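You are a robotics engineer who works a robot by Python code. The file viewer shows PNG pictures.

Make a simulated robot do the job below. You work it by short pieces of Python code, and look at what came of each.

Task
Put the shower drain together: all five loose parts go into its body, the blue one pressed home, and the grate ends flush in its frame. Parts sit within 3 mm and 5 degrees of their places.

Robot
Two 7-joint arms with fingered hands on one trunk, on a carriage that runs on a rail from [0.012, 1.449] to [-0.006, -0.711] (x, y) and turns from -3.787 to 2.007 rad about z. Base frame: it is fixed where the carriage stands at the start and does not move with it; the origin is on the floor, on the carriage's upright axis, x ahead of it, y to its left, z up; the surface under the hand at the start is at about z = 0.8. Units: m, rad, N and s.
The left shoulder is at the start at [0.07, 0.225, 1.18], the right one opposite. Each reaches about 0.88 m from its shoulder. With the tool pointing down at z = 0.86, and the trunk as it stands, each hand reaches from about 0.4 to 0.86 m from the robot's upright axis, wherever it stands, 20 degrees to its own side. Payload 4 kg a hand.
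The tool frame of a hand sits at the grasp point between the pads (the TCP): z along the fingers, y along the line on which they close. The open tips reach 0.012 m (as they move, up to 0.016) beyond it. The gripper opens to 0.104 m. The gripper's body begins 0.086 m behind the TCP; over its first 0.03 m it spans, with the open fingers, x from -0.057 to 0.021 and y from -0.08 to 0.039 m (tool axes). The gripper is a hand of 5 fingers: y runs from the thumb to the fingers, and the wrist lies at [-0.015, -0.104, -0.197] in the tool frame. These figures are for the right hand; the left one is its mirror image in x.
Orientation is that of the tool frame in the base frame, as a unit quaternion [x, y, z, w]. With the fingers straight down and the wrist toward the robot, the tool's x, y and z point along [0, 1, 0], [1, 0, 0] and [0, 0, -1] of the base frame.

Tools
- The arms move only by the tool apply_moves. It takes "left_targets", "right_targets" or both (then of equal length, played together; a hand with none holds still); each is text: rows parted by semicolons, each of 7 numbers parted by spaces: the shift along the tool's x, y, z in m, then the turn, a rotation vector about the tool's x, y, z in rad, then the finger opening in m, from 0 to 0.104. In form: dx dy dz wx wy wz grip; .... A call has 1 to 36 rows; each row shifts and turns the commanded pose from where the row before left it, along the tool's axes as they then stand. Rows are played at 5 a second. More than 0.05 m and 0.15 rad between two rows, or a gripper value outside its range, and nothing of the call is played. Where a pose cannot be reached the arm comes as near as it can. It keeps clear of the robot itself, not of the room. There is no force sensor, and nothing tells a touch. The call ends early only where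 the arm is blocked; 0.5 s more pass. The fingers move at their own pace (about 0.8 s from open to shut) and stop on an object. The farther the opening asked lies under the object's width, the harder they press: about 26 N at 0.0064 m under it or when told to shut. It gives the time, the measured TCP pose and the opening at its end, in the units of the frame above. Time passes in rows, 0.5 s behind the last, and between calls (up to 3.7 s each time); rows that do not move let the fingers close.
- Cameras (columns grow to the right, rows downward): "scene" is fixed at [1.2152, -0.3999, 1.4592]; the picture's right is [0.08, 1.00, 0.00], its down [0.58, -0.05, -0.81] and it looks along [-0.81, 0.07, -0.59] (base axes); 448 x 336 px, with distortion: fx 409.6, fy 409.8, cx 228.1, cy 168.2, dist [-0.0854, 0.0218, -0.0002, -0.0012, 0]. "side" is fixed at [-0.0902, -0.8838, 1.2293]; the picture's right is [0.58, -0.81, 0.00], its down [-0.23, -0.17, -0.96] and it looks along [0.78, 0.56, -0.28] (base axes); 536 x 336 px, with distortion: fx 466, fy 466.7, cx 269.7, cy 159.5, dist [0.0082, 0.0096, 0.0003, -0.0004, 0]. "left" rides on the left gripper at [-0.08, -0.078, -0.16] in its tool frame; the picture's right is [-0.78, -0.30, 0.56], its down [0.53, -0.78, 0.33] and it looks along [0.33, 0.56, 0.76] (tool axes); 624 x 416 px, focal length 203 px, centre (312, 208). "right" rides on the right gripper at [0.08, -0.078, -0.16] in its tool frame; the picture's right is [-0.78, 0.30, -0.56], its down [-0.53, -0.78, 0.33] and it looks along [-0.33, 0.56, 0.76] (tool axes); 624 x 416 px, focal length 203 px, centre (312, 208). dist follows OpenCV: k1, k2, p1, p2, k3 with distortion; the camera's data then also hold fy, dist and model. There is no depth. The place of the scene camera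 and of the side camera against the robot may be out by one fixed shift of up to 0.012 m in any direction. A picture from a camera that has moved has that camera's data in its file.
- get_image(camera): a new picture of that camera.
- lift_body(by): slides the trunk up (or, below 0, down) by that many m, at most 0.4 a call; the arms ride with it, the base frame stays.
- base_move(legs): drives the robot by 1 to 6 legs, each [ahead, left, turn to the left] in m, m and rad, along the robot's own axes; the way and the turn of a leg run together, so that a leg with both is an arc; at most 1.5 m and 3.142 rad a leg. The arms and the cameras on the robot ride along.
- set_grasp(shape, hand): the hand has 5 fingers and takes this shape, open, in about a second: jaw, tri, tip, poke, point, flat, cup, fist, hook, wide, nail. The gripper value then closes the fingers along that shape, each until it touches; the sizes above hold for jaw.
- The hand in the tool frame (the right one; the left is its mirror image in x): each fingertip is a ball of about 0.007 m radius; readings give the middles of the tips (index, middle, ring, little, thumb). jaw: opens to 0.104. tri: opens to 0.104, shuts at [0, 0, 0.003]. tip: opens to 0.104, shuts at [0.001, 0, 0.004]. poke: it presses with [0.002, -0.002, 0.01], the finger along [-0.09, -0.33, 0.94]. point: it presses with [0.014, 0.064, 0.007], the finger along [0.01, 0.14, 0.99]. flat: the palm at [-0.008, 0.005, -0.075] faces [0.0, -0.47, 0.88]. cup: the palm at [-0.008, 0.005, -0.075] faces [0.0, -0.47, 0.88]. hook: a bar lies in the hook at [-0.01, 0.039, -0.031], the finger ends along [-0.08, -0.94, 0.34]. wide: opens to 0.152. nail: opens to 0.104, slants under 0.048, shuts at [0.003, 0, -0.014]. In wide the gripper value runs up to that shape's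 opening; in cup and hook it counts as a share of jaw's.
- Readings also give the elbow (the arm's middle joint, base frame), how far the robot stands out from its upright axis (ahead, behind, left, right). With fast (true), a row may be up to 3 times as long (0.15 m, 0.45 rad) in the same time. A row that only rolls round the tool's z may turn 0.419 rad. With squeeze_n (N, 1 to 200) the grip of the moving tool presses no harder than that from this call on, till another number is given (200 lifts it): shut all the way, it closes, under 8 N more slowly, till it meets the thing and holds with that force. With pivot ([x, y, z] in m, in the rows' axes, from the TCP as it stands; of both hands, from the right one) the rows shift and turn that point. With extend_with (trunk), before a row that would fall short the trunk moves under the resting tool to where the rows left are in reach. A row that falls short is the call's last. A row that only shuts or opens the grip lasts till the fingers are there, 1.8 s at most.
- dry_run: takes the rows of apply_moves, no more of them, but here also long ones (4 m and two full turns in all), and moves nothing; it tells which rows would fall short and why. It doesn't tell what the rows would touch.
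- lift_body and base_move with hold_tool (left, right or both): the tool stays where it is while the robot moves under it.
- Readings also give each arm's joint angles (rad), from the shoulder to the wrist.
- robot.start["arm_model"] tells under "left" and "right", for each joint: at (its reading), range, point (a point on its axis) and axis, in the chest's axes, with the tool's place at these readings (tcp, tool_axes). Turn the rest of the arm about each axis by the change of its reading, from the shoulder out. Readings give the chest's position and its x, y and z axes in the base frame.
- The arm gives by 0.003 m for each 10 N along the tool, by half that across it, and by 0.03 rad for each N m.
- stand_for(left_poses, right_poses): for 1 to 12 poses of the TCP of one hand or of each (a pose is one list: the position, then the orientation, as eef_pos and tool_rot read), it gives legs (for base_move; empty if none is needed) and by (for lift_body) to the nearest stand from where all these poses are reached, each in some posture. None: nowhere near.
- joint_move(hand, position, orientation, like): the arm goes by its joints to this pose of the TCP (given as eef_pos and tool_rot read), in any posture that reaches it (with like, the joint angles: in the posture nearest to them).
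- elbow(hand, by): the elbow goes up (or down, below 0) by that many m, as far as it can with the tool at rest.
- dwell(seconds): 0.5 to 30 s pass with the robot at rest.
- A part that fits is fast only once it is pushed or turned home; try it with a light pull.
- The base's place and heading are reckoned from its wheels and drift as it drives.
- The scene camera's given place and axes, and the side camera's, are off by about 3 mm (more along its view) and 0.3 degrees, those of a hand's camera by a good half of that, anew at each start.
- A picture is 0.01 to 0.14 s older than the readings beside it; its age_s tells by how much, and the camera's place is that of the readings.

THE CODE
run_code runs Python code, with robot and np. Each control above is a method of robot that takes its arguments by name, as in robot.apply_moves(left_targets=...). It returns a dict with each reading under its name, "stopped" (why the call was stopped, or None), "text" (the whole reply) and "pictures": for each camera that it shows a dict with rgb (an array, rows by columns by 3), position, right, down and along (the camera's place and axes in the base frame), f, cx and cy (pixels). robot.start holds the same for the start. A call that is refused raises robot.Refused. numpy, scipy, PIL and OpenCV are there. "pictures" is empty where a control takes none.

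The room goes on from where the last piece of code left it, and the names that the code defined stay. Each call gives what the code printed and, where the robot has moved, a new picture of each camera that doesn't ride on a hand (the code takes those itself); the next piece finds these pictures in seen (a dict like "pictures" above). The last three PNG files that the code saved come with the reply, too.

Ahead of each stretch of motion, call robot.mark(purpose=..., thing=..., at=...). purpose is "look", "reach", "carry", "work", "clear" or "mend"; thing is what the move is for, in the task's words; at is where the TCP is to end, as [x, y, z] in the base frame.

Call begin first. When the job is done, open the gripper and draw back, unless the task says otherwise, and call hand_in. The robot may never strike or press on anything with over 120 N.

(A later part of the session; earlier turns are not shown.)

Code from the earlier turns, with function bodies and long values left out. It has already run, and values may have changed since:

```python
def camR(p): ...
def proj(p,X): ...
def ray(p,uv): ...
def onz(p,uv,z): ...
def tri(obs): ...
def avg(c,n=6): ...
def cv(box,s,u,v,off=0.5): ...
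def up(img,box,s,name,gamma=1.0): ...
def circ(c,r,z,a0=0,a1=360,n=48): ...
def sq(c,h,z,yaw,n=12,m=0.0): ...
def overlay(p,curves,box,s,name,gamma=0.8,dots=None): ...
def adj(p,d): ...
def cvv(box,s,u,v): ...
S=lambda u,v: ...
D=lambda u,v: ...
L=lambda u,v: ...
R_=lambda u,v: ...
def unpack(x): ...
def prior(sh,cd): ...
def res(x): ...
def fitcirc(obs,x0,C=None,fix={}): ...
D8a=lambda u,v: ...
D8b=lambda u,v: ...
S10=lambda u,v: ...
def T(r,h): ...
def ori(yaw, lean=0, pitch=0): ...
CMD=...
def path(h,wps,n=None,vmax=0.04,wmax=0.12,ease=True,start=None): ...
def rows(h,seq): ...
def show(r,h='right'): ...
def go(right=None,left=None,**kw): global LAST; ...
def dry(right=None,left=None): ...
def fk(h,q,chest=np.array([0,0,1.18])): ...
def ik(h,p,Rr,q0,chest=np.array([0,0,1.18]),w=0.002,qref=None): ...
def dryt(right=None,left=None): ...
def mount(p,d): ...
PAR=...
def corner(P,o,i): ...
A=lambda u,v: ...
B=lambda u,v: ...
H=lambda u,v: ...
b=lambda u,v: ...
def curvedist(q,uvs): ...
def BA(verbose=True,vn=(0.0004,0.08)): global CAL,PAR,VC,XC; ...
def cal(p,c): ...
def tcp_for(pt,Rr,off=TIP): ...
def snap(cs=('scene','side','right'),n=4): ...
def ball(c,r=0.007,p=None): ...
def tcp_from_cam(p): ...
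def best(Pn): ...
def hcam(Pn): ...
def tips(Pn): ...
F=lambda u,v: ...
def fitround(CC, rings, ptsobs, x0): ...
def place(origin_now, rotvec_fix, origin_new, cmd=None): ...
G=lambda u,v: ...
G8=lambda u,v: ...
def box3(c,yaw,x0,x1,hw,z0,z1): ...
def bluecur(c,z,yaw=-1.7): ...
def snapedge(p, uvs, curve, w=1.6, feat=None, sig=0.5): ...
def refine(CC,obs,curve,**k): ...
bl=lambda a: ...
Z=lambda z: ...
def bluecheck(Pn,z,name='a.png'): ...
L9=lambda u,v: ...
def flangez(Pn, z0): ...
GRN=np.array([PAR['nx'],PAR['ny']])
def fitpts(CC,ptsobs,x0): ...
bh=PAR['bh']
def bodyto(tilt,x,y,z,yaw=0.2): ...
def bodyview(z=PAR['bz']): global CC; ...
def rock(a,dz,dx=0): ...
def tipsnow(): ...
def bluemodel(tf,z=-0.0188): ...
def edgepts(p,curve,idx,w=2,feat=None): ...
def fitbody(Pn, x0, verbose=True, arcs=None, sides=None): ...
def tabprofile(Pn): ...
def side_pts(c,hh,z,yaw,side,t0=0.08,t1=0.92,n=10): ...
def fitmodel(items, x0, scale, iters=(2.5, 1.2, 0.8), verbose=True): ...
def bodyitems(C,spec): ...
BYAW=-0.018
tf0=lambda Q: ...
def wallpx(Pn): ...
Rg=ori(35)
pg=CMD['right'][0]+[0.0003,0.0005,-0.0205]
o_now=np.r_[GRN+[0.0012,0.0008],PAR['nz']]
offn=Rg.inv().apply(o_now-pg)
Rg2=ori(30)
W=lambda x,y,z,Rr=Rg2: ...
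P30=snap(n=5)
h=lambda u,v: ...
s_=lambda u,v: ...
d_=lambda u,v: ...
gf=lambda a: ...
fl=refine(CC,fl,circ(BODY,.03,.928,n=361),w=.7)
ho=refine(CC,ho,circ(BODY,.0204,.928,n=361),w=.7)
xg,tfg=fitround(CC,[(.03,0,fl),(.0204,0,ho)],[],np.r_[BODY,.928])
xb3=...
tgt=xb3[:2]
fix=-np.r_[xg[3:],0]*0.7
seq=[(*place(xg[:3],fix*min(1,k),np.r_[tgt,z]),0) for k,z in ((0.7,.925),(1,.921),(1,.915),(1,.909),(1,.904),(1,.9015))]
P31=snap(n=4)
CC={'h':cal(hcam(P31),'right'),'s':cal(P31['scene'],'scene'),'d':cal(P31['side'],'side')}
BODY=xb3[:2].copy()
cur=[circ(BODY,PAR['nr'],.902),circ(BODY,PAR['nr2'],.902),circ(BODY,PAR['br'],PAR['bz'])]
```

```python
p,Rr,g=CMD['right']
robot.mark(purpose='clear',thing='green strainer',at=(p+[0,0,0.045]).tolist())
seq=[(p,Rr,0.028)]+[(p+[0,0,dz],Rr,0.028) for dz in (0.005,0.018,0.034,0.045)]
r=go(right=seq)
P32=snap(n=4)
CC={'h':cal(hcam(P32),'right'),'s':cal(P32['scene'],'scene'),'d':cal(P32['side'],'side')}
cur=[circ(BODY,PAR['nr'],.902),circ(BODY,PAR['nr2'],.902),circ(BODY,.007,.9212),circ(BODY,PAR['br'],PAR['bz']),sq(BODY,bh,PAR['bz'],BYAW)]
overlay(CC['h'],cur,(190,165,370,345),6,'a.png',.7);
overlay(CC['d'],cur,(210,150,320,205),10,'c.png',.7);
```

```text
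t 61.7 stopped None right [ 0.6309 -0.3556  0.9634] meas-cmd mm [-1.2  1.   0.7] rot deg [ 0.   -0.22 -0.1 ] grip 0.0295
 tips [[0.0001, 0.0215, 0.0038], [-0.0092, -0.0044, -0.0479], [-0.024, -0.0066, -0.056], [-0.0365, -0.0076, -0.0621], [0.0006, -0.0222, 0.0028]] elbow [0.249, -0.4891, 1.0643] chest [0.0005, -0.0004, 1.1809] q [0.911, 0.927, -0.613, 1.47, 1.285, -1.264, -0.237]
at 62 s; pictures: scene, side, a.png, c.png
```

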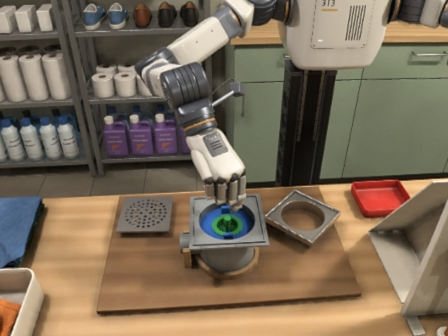

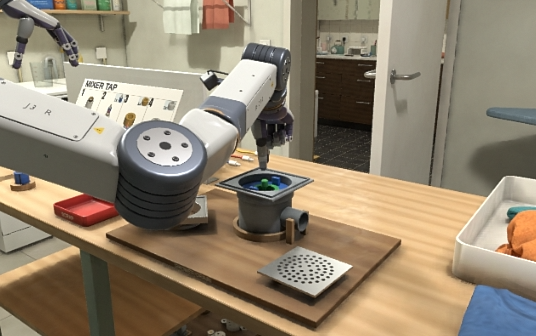

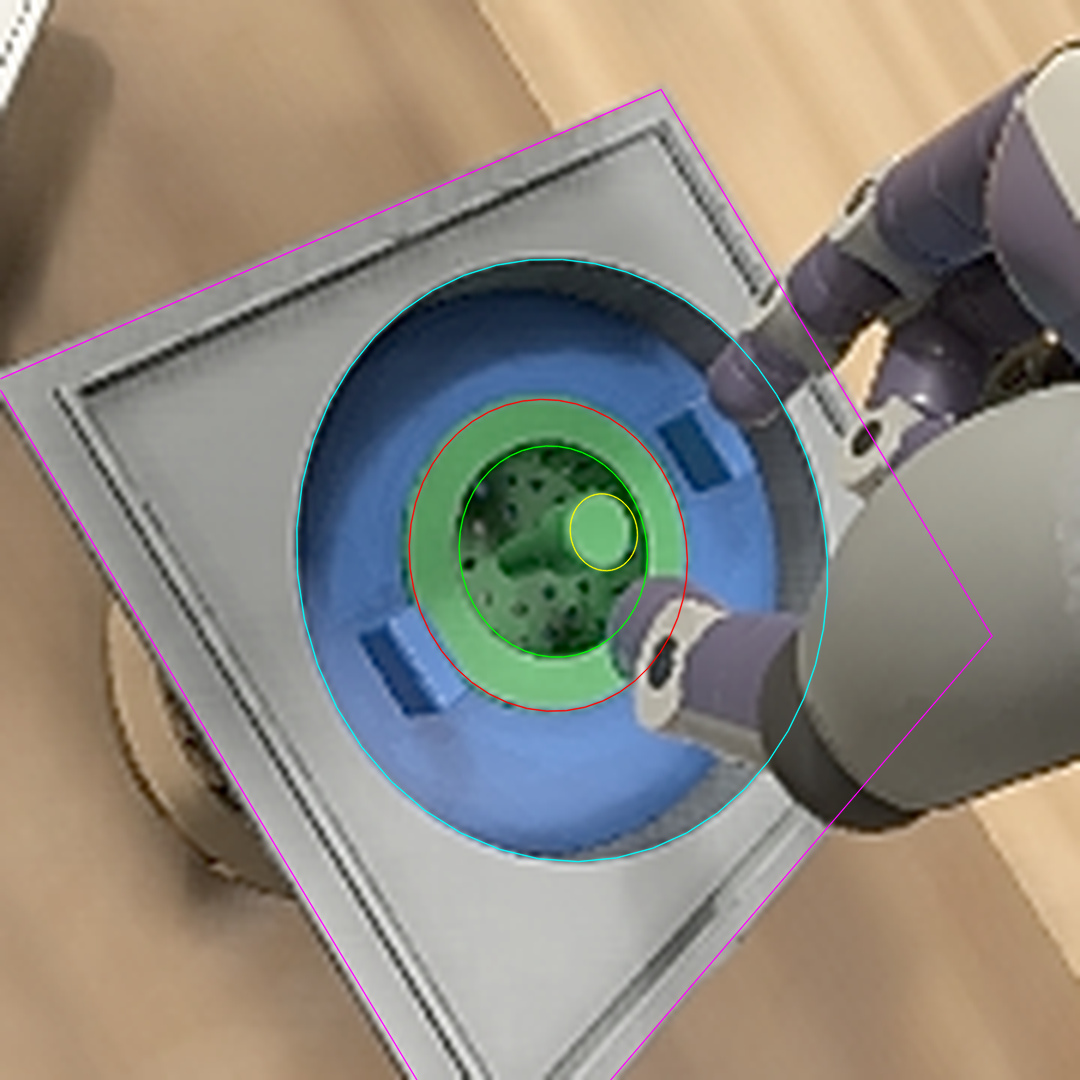

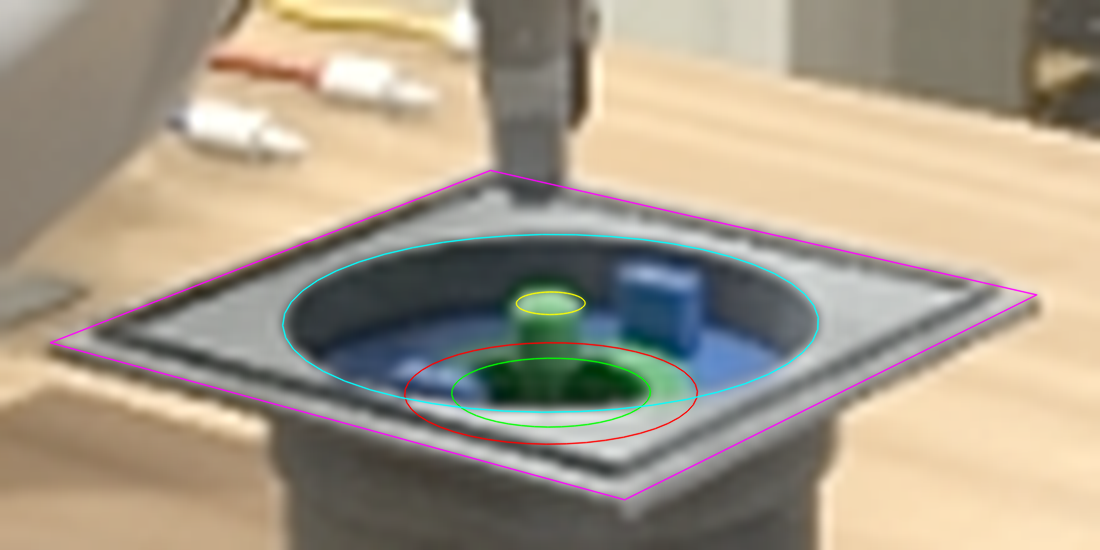

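```python
FR=np.array([PAR['fx'],PAR['fy']]);Rf=ori(np.degrees(PAR['fyaw']))
robot.mark(purpose='reach',thing='frame',at=[FR[0],FR[1],0.838])
r=robot.set_grasp(shape='wide',hand='right');LAST=r;CMD['right'][2]=0.152;show(r)
p,Rr,g=CMD['right']
pf=np.r_[FR,0.862]
seq=path('right',[(np.array([0.60,-0.27,0.962]),ori(37),0.146),(np.r_[FR+[0.004,-0.012],0.92],Rf,0.14),(pf,Rf,0.14)],vmax=0.032)
print(len(seq),dryt(right=seq)['text'])
```

```text
t 62.6 stopped None right [ 0.6309 -0.3558  0.963 ] meas-cmd mm [-1.2  0.8  0.3] rot deg [ 0.16 -0.18 -0.1 ] grip 0.1467
 tips [[0.0061, 0.0803, -0.0135], [-0.011, 0.0802, -0.0107], [-0.0279, 0.0732, -0.0124], [-0.046, 0.0685, -0.0283], [-0.0012, -0.082, -0.0126]] elbow [0.249, -0.4891, 1.0643] chest [0.0005, -0.0005, 1.1809] q [0.911, 0.927, -0.613, 1.468, 1.286, -1.264, -0.237]
10 every row is in reach
right fingertips at the last pose, as now bent (base frame): [[0.609, -0.12, 0.875], [0.621, -0.132, 0.873], [0.628, -0.149, 0.874], [0.638, -0.166, 0.891], [0.498, -0.239, 0.875]]
at 63 s; pictures: scene, side
```

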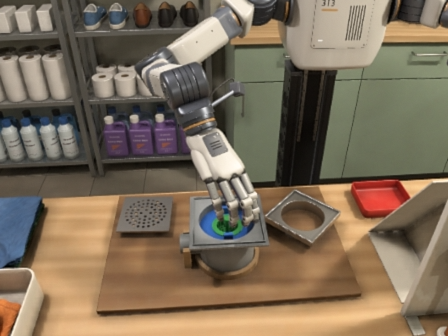

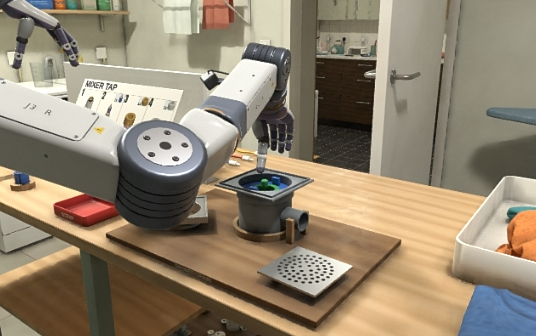

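```python
r=go(right=seq)
P33=snap(n=4)
CC={'h':cal(hcam(P33),'right'),'s':cal(P33['scene'],'scene'),'d':cal(P33['side'],'side')}
tp=tips(P33);print(tp)
def tipballs(tp,q):return [ball(t,p=q) for t in tp]
cur=[sq(FR,PAR['fh'],PAR['fz'],PAR['fyaw']),circ(FR,PAR['fr'],PAR['fz2'])]
overlay(CC['h'],cur+tipballs(tp,CC['h']),(170,150,420,400),5,'a.png',.8);
overlay(CC['s'],cur+tipballs(tp,CC['s']),(250,160,360,260),9,'b.png',.8);
```

```text
t 65.2 stopped None right [ 0.5537 -0.1803  0.8609] meas-cmd mm [-1.8  1.  -1.1] rot deg [0.04 0.11 0.23] grip 0.1408
 tips [[0.0066, 0.0758, -0.0106], [-0.011, 0.0768, -0.0077], [-0.0274, 0.078, -0.0121], [-0.0444, 0.0741, -0.0333], [0.0002, -0.078, -0.0084]] elbow [0.2428, -0.4598, 1.0029] chest [0.0004, -0.0005, 1.1814] q [0.71, 0.798, -0.778, 1.806, 1.08, -1.131, -0.065]
[[ 0.6044 -0.1227  0.8719]
 [ 0.6174 -0.1345  0.869 ]
 [ 0.6298 -0.1453  0.8734]
 [ 0.639  -0.1602  0.8946]
 [ 0.4994 -0.2352  0.8696]]
at 65 s; pictures: scene, side, a.png, b.png
```

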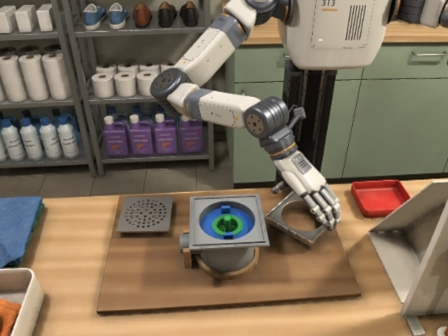

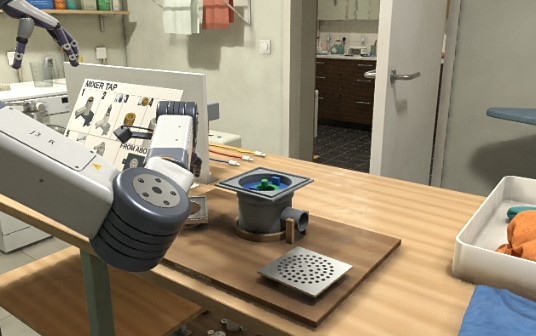

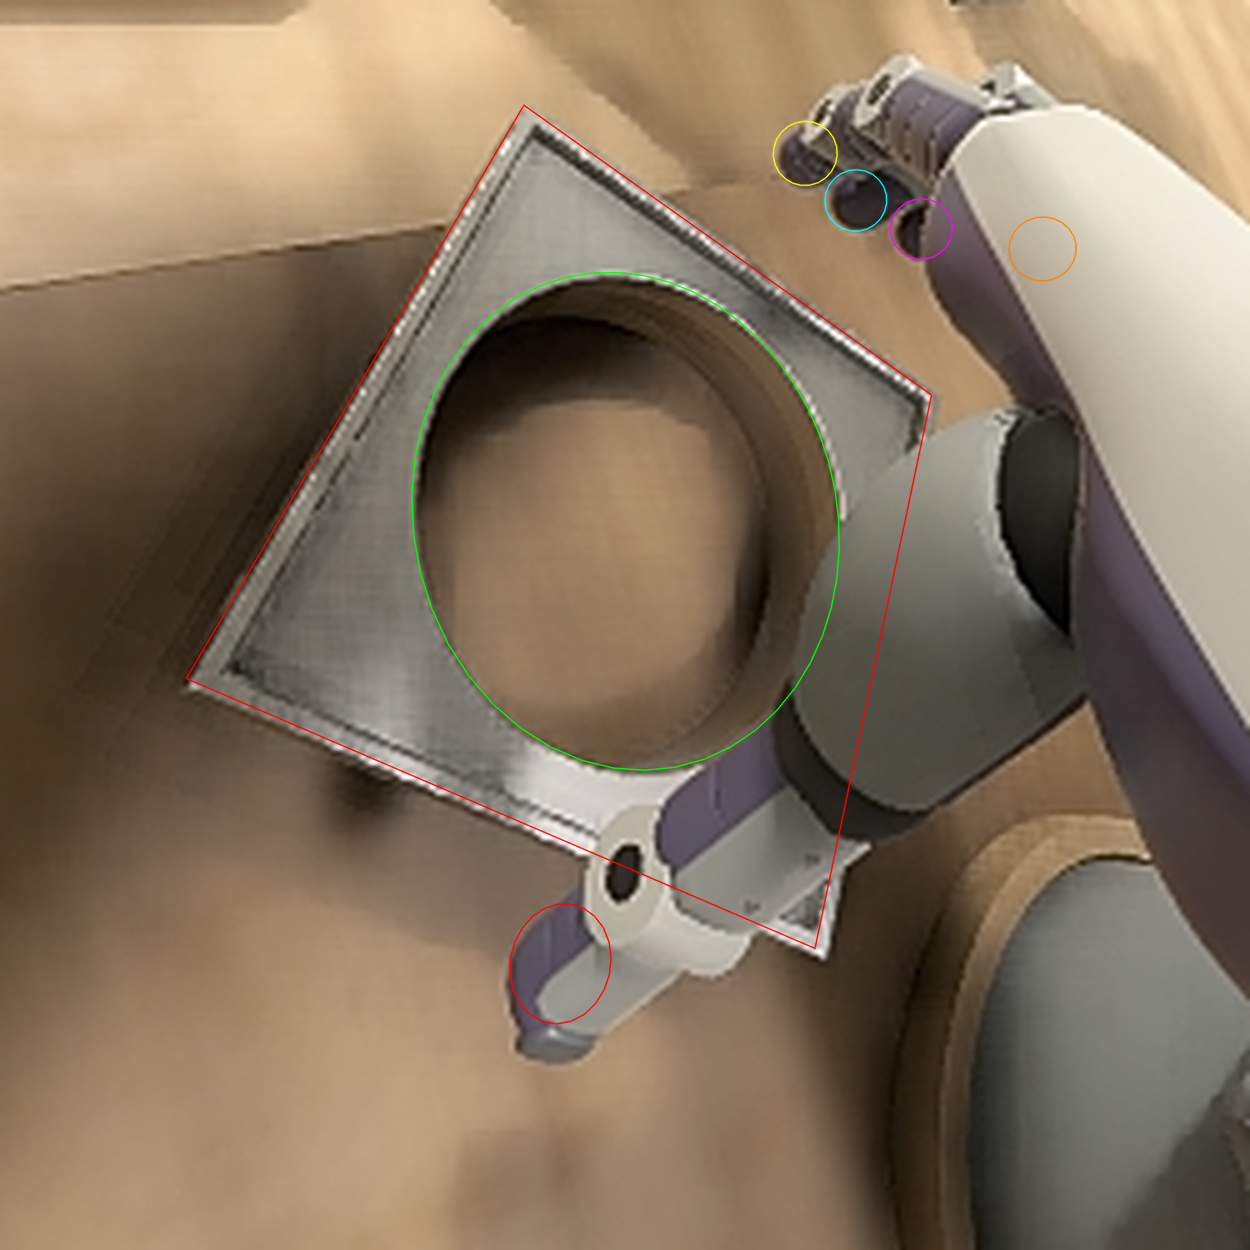

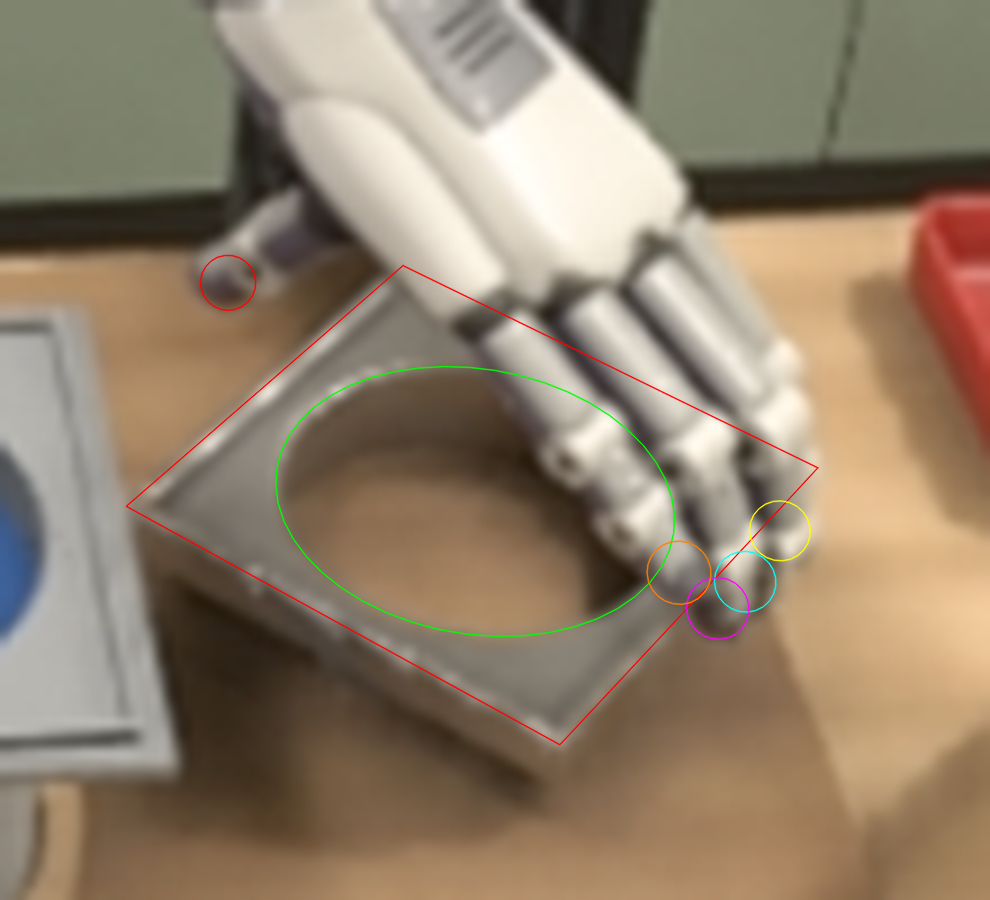

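```python
pg=np.r_[FR+[0.0003,-0.0003],0.8402]
seq=path('right',[(pg,Rf,0.14)],n=3)+[(pg,Rf,0.0)]
r=go(right=seq,squeeze_n=16)
P34=snap(n=4)
CC={'h':cal(hcam(P34),'right'),'s':cal(P34['scene'],'scene'),'d':cal(P34['side'],'side')}
tp=tips(P34);print(tp)
overlay(CC['h'],cur+tipballs(tp,CC['h']),(170,150,420,400),5,'a.png',.8);
overlay(CC['s'],cur+tipballs(tp,CC['s']),(250,160,360,260),9,'b.png',.8);
```

```text
t 67.7 stopped None right [ 0.5566 -0.1805  0.8398] meas-cmd mm [ 0.8  1.1 -0.4] rot deg [ 0.    0.   -0.02] grip 0.1193
 tips [[0.006, 0.0668, -0.0016], [-0.0108, 0.0656, 0.0003], [-0.0282, 0.0648, -0.001], [-0.0445, 0.0577, -0.0198], [0.001, -0.0691, -0.0027]] elbow [0.2403, -0.456, 0.9972] chest [0.0002, -0.0004, 1.1814] q [0.682, 0.787, -0.789, 1.775, 1.061, -1.093, -0.087]
[[ 0.5999 -0.1298  0.8417]
 [ 0.6108 -0.1426  0.8399]
 [ 0.6224 -0.1556  0.8412]
 [ 0.6288 -0.1722  0.86  ]
 [ 0.5065 -0.2286  0.8429]]
at 68 s; pictures: scene, side, a.png, b.png
```

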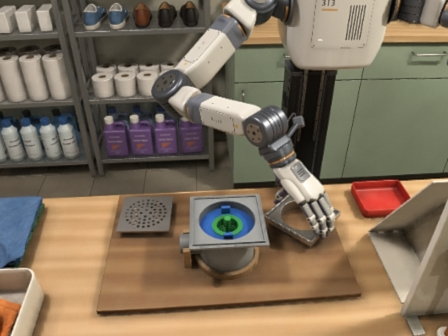

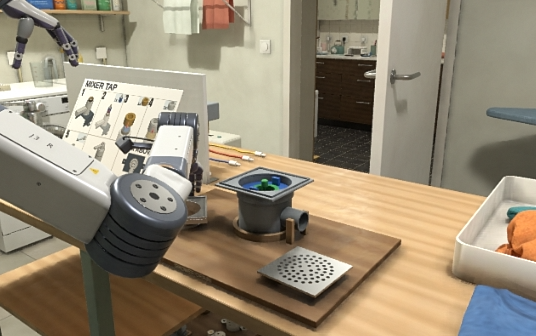

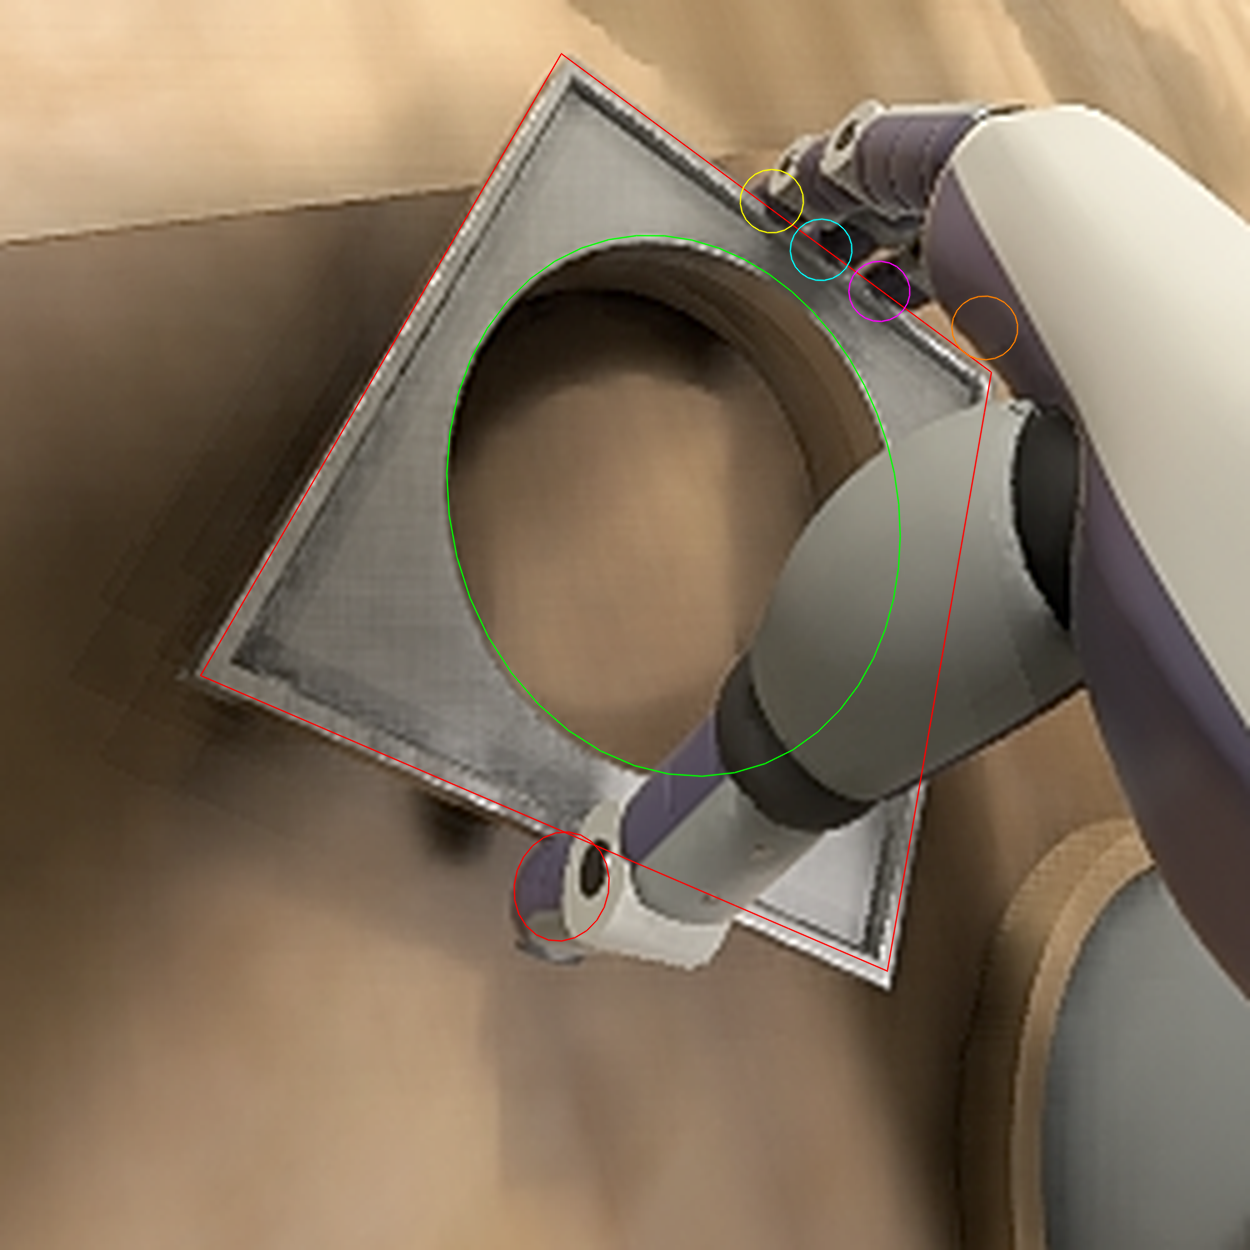

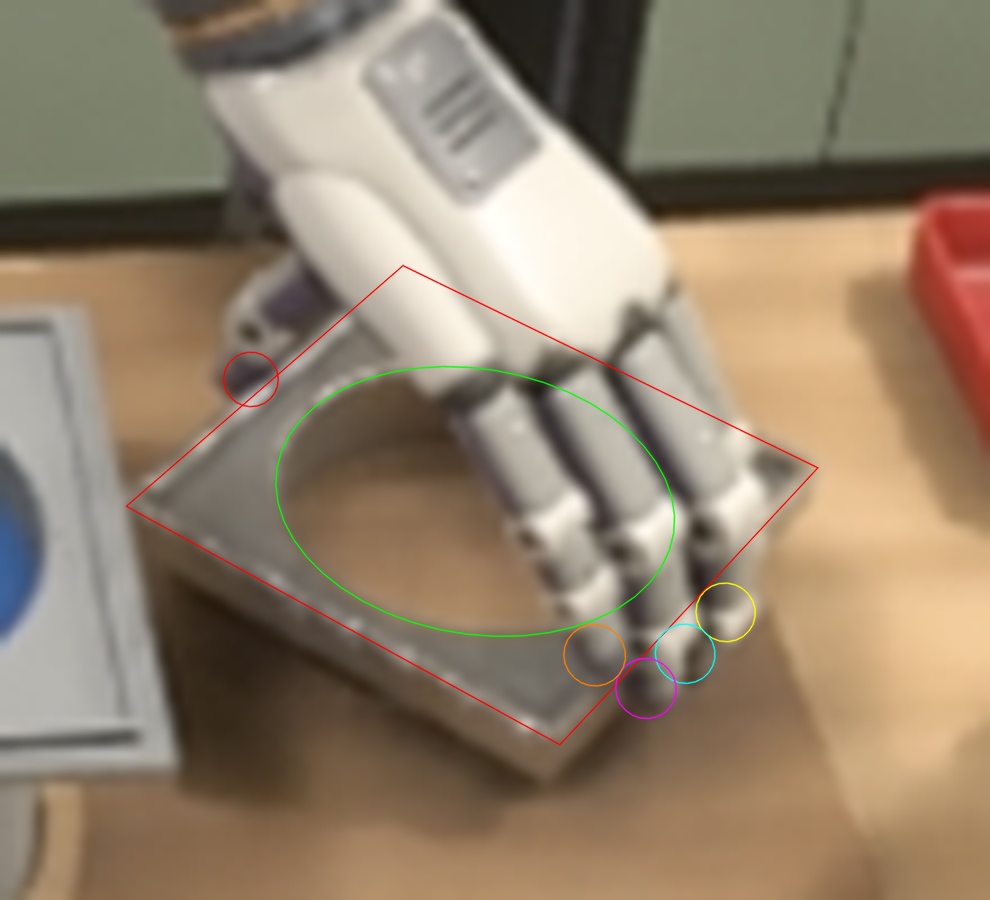

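```python
robot.mark(purpose='carry',thing='frame',at=[BODY[0],BODY[1],0.926])
p1=pg+[0,0,0.02]
r=go(right=path('right',[(p1,Rf,0)],n=3))
P35=snap(n=4)
CC={'h':cal(hcam(P35),'right'),'s':cal(P35['scene'],'scene'),'d':cal(P35['side'],'side')}
tp=tips(P35)
cur=[sq(FR,PAR['fh'],PAR['fz']+.02,PAR['fyaw']),circ(FR,PAR['fr'],PAR['fz2']+.02)]
overlay(CC['h'],cur,(170,150,420,400),4,'a.png',.8);
overlay(CC['s'],cur,(250,160,360,260),9,'b.png',.8);
```

```text
t 68.7 stopped None right [ 0.5565 -0.1807  0.8591] meas-cmd mm [ 0.7  0.9 -1.1] rot deg [ 0.11 -0.04  0.23] grip 0.1168
 tips [[0.006, 0.0662, -0.0007], [-0.0114, 0.0644, -0.0002], [-0.0275, 0.0653, -0.0016], [-0.0426, 0.0589, -0.0201], [0.001, -0.0691, -0.0027]] elbow [0.2439, -0.4586, 1.0025] chest [0.0008, -0.0005, 1.1814] q [0.709, 0.796, -0.777, 1.801, 1.08, -1.129, -0.07]
at 69 s; pictures: scene, side, a.png, b.png
```

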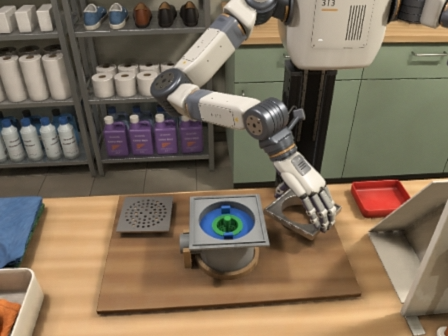

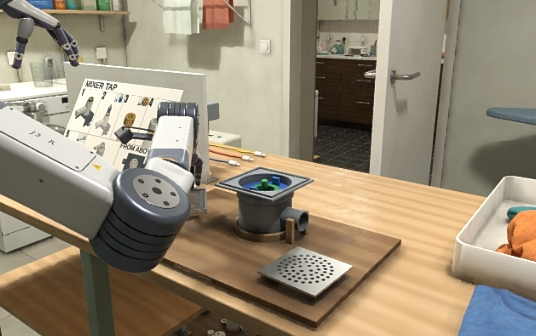

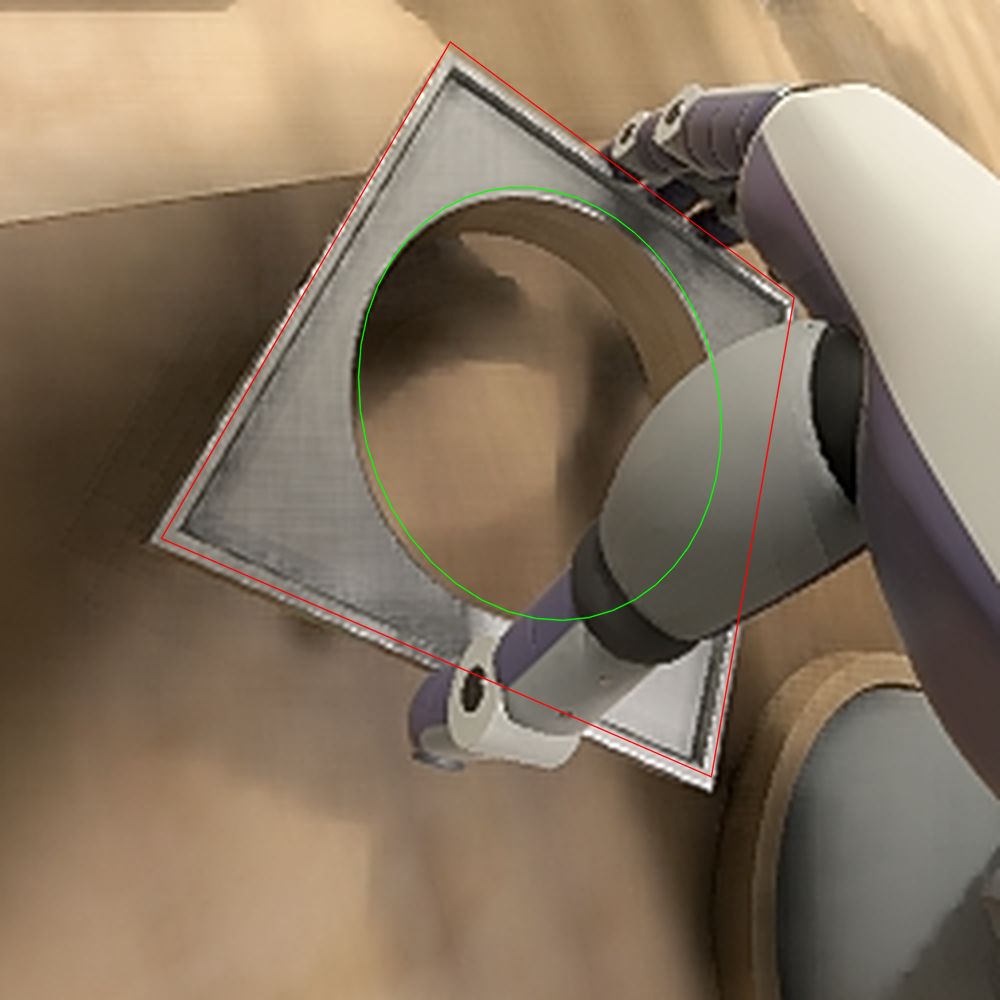

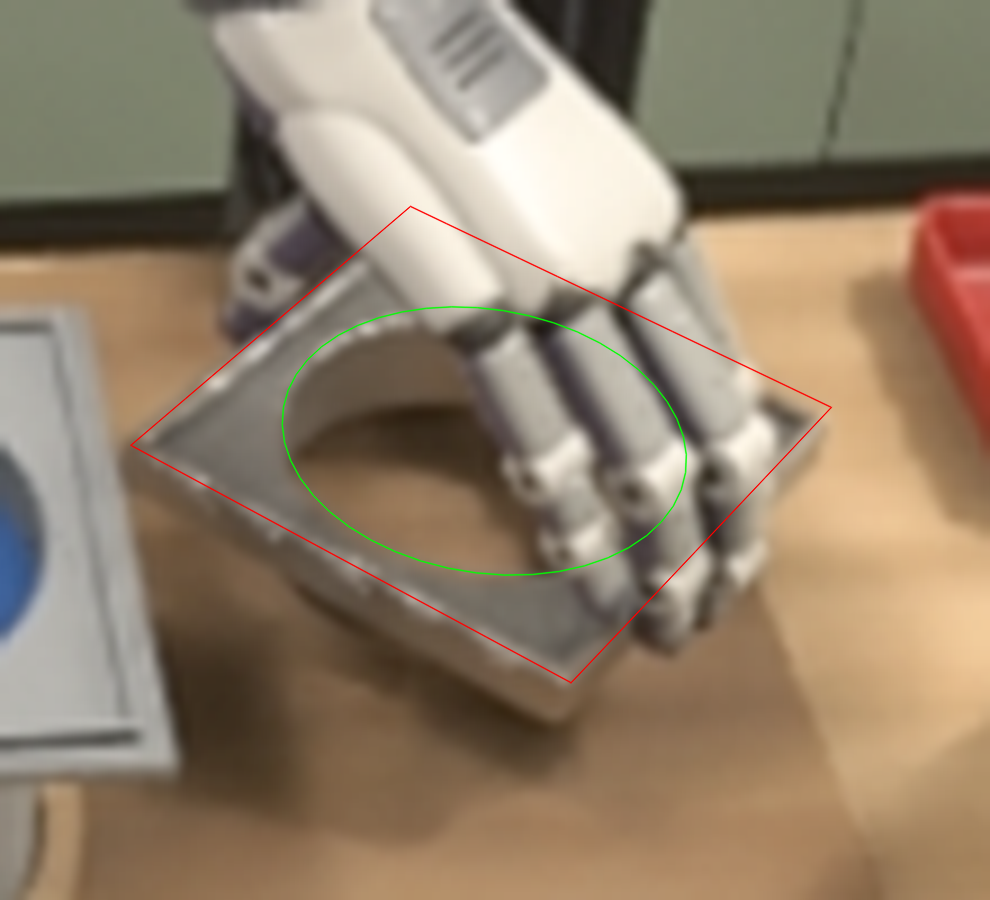

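```python
o_now=np.r_[FR+[-0.0005,-0.0008],PAR['fz']+0.0193]
offf=Rf.inv().apply(o_now-p1);fy=np.degrees(PAR['fyaw']);by=np.degrees(BYAW)
W=lambda x,y,z,yaw:(tcp_for([x,y,z],ori(yaw),offf),ori(yaw),0)
seq=path('right',[W(o_now[0],o_now[1]+.002,0.92,fy),W(o_now[0]+.004,o_now[1]-.006,0.962,fy-4),W(0.59,-0.26,0.978,22),W(BODY[0]-.004,BODY[1]+.01,0.972,by+1),W(*BODY,0.955,by)],vmax=0.026,wmax=0.10)
print(len(seq),dryt(right=seq)['text'][:100])
r=go(right=seq)
P36=snap(n=6)
CC={'h':cal(hcam(P36),'right'),'s':cal(P36['scene'],'scene'),'d':cal(P36['side'],'side')}
up(CC['h']['rgb'],(170,140,420,390),5,'a.png',.8);
up(CC['s']['rgb'],(175,160,285,260),11,'b.png',.8);
up(CC['d']['rgb'],(205,135,325,210),11,'c.png',.8);
```

```text
15 every row is in reach
right fingertips at the last pose, as now bent (base frame): [[0.701, -0.352, 
t 72.2 stopped None right [ 0.6354 -0.358   0.9497] meas-cmd mm [ 0.7 -0.4 -0. ] rot deg [0.33 0.16 0.3 ] grip 0.1167
 tips [[0.006, 0.0662, -0.0007], [-0.0114, 0.0648, 0.001], [-0.0275, 0.0653, -0.0016], [-0.0426, 0.0589, -0.0201], [0.001, -0.0691, -0.0027]] elbow [0.2488, -0.4832, 1.054] chest [0.0007, -0.0002, 1.1791] q [0.878, 0.915, -0.658, 1.618, 0.888, -1.311, 0.45]
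at 72 s; pictures: scene, side, a.png, b.png, c.png
```

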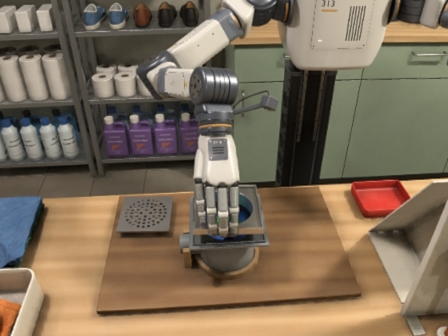

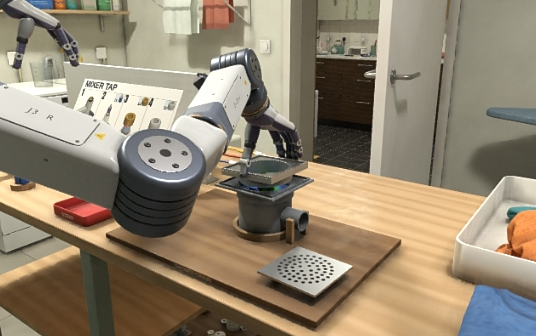

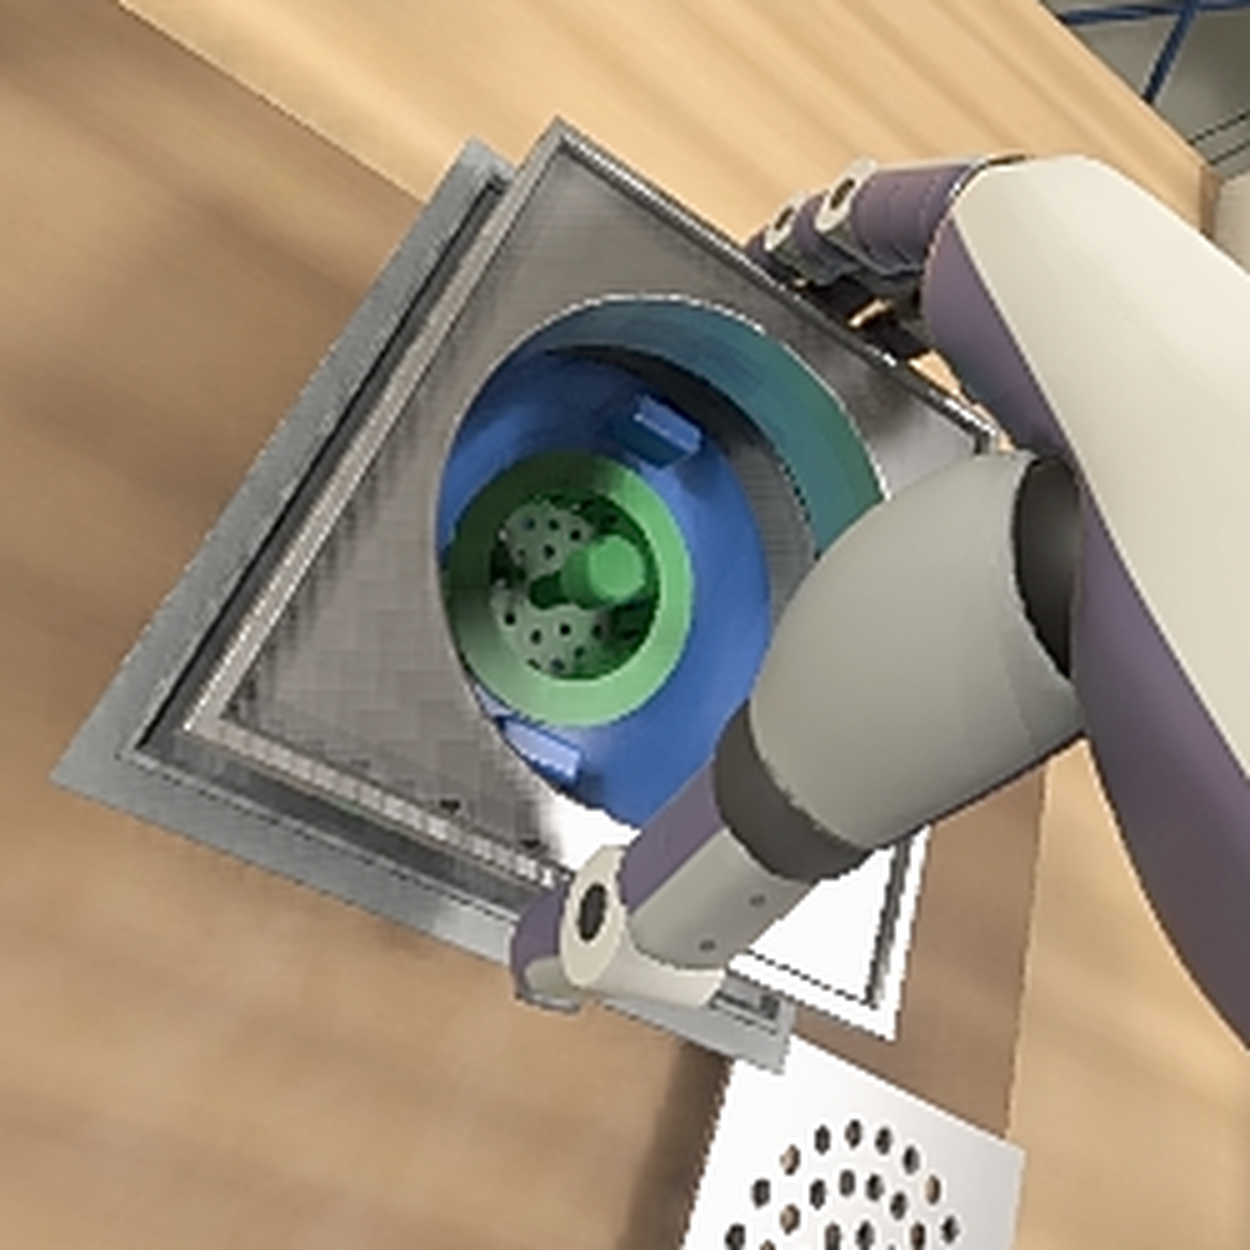

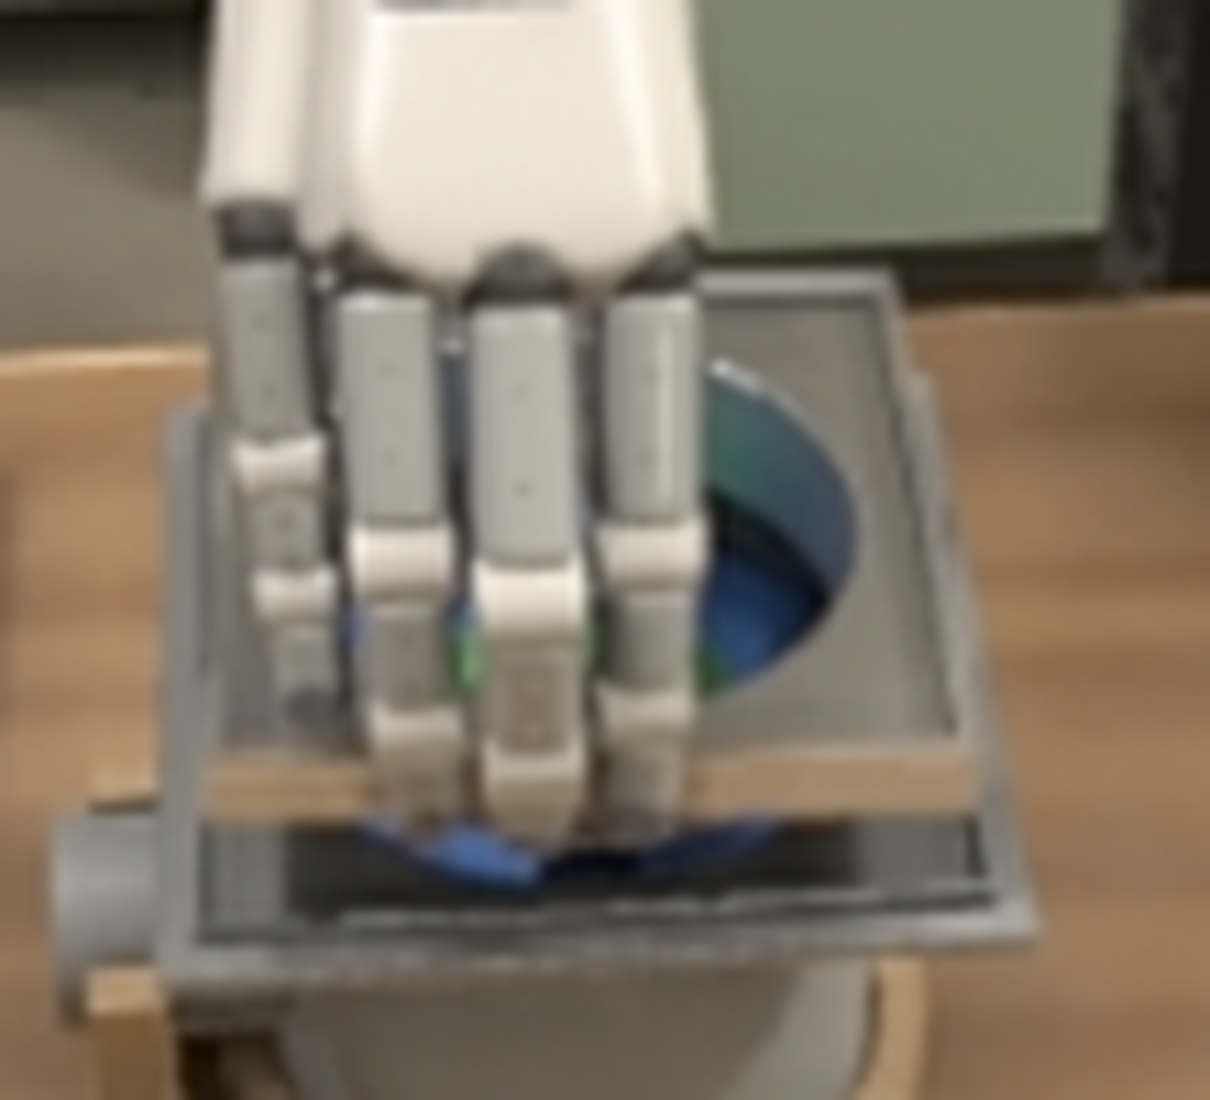

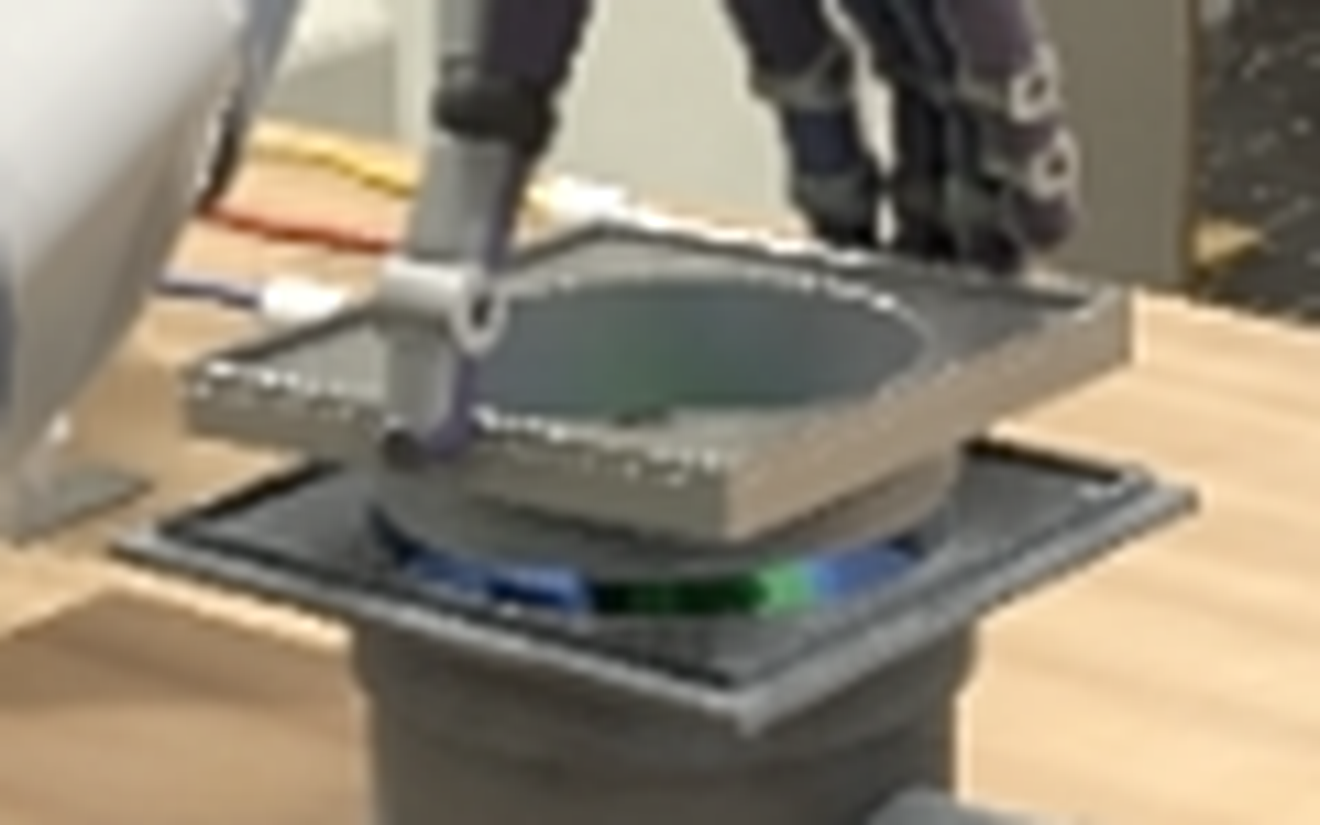

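```python
h=lambda u,v:('h',cvv((170,140),5,u,v));s_=lambda u,v:('s',cvv((175,160),11,u,v));d_=lambda u,v:('d',cvv((205,135),11,u,v))
fh=PAR['fh']
xF,tfF=fitpts(CC,[((fh,fh,0),[h(559,117),s_(978,752),d_(597,218)]),((-fh,fh,0),[h(183,728),s_(893,270),d_(183,374)]),((-fh,-fh,0),[h(895,1042),d_(728,470)]),((fh,-fh,0),[h(1001,437),s_(205,757),d_(1132,283)]),
 ((-fh,fh,-.012),[d_(186,432)]),((-fh,-fh,-.012),[d_(730,542)]),((fh,-fh,-.012),[d_(1134,352),s_(207,822)]),((fh,fh,-.012),[s_(978,808)])],np.r_[BODY,.955,0,0,0])
xB,tfB=fitpts(CC,[((bh,bh,0),[h(475,138),s_(1040,930)]),((-bh,bh,0),[h(50,777),s_(925,375),d_(108,545)]),((-bh,-bh,0),[h(783,1075),s_(170,412),d_(745,712)]),((bh,-bh,0),[s_(160,980),d_(1197,490)])],np.r_[BODY,.918,0,0,0])
print('spigot bottom',tfF([0,0,-.030]))
cur=[tfF(sq((0,0),fh,0,0)),tfF(sq((0,0),fh-.003,0,0)),tfF(circ((0,0),.0493,-.003)),tfF(circ((0,0),.0493,-.03)),tfB(sq((0,0),bh,0,0)),tfB(sq((0,0),.0628,0.003,0))]
overlay(CC['h'],cur,(170,140,420,390),5,'a.png',.8);
cur=[tfF(sq((0,0),fh,0,0)),tfF(sq((0,0),fh,-.012,0)),tfF(circ((0,0),.0535,-.03)),tfB(circ((0,0),.0546,0)),tfB(sq((0,0),bh,0,0))]
overlay(CC['d'],cur,(205,135,325,210),11,'c.png',.8);
```

```text
origin [ 0.6333 -0.3576  0.9538] rot deg [-3.0045 -0.1634 -1.6384] rms 0.69
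origin [ 0.6334 -0.3576  0.918 ] rot deg [-0.175   0.1184 -1.3159] rms 0.44
spigot bottom [ 0.6334 -0.3592  0.9239]
at 72 s; pictures: a.png, c.png
```

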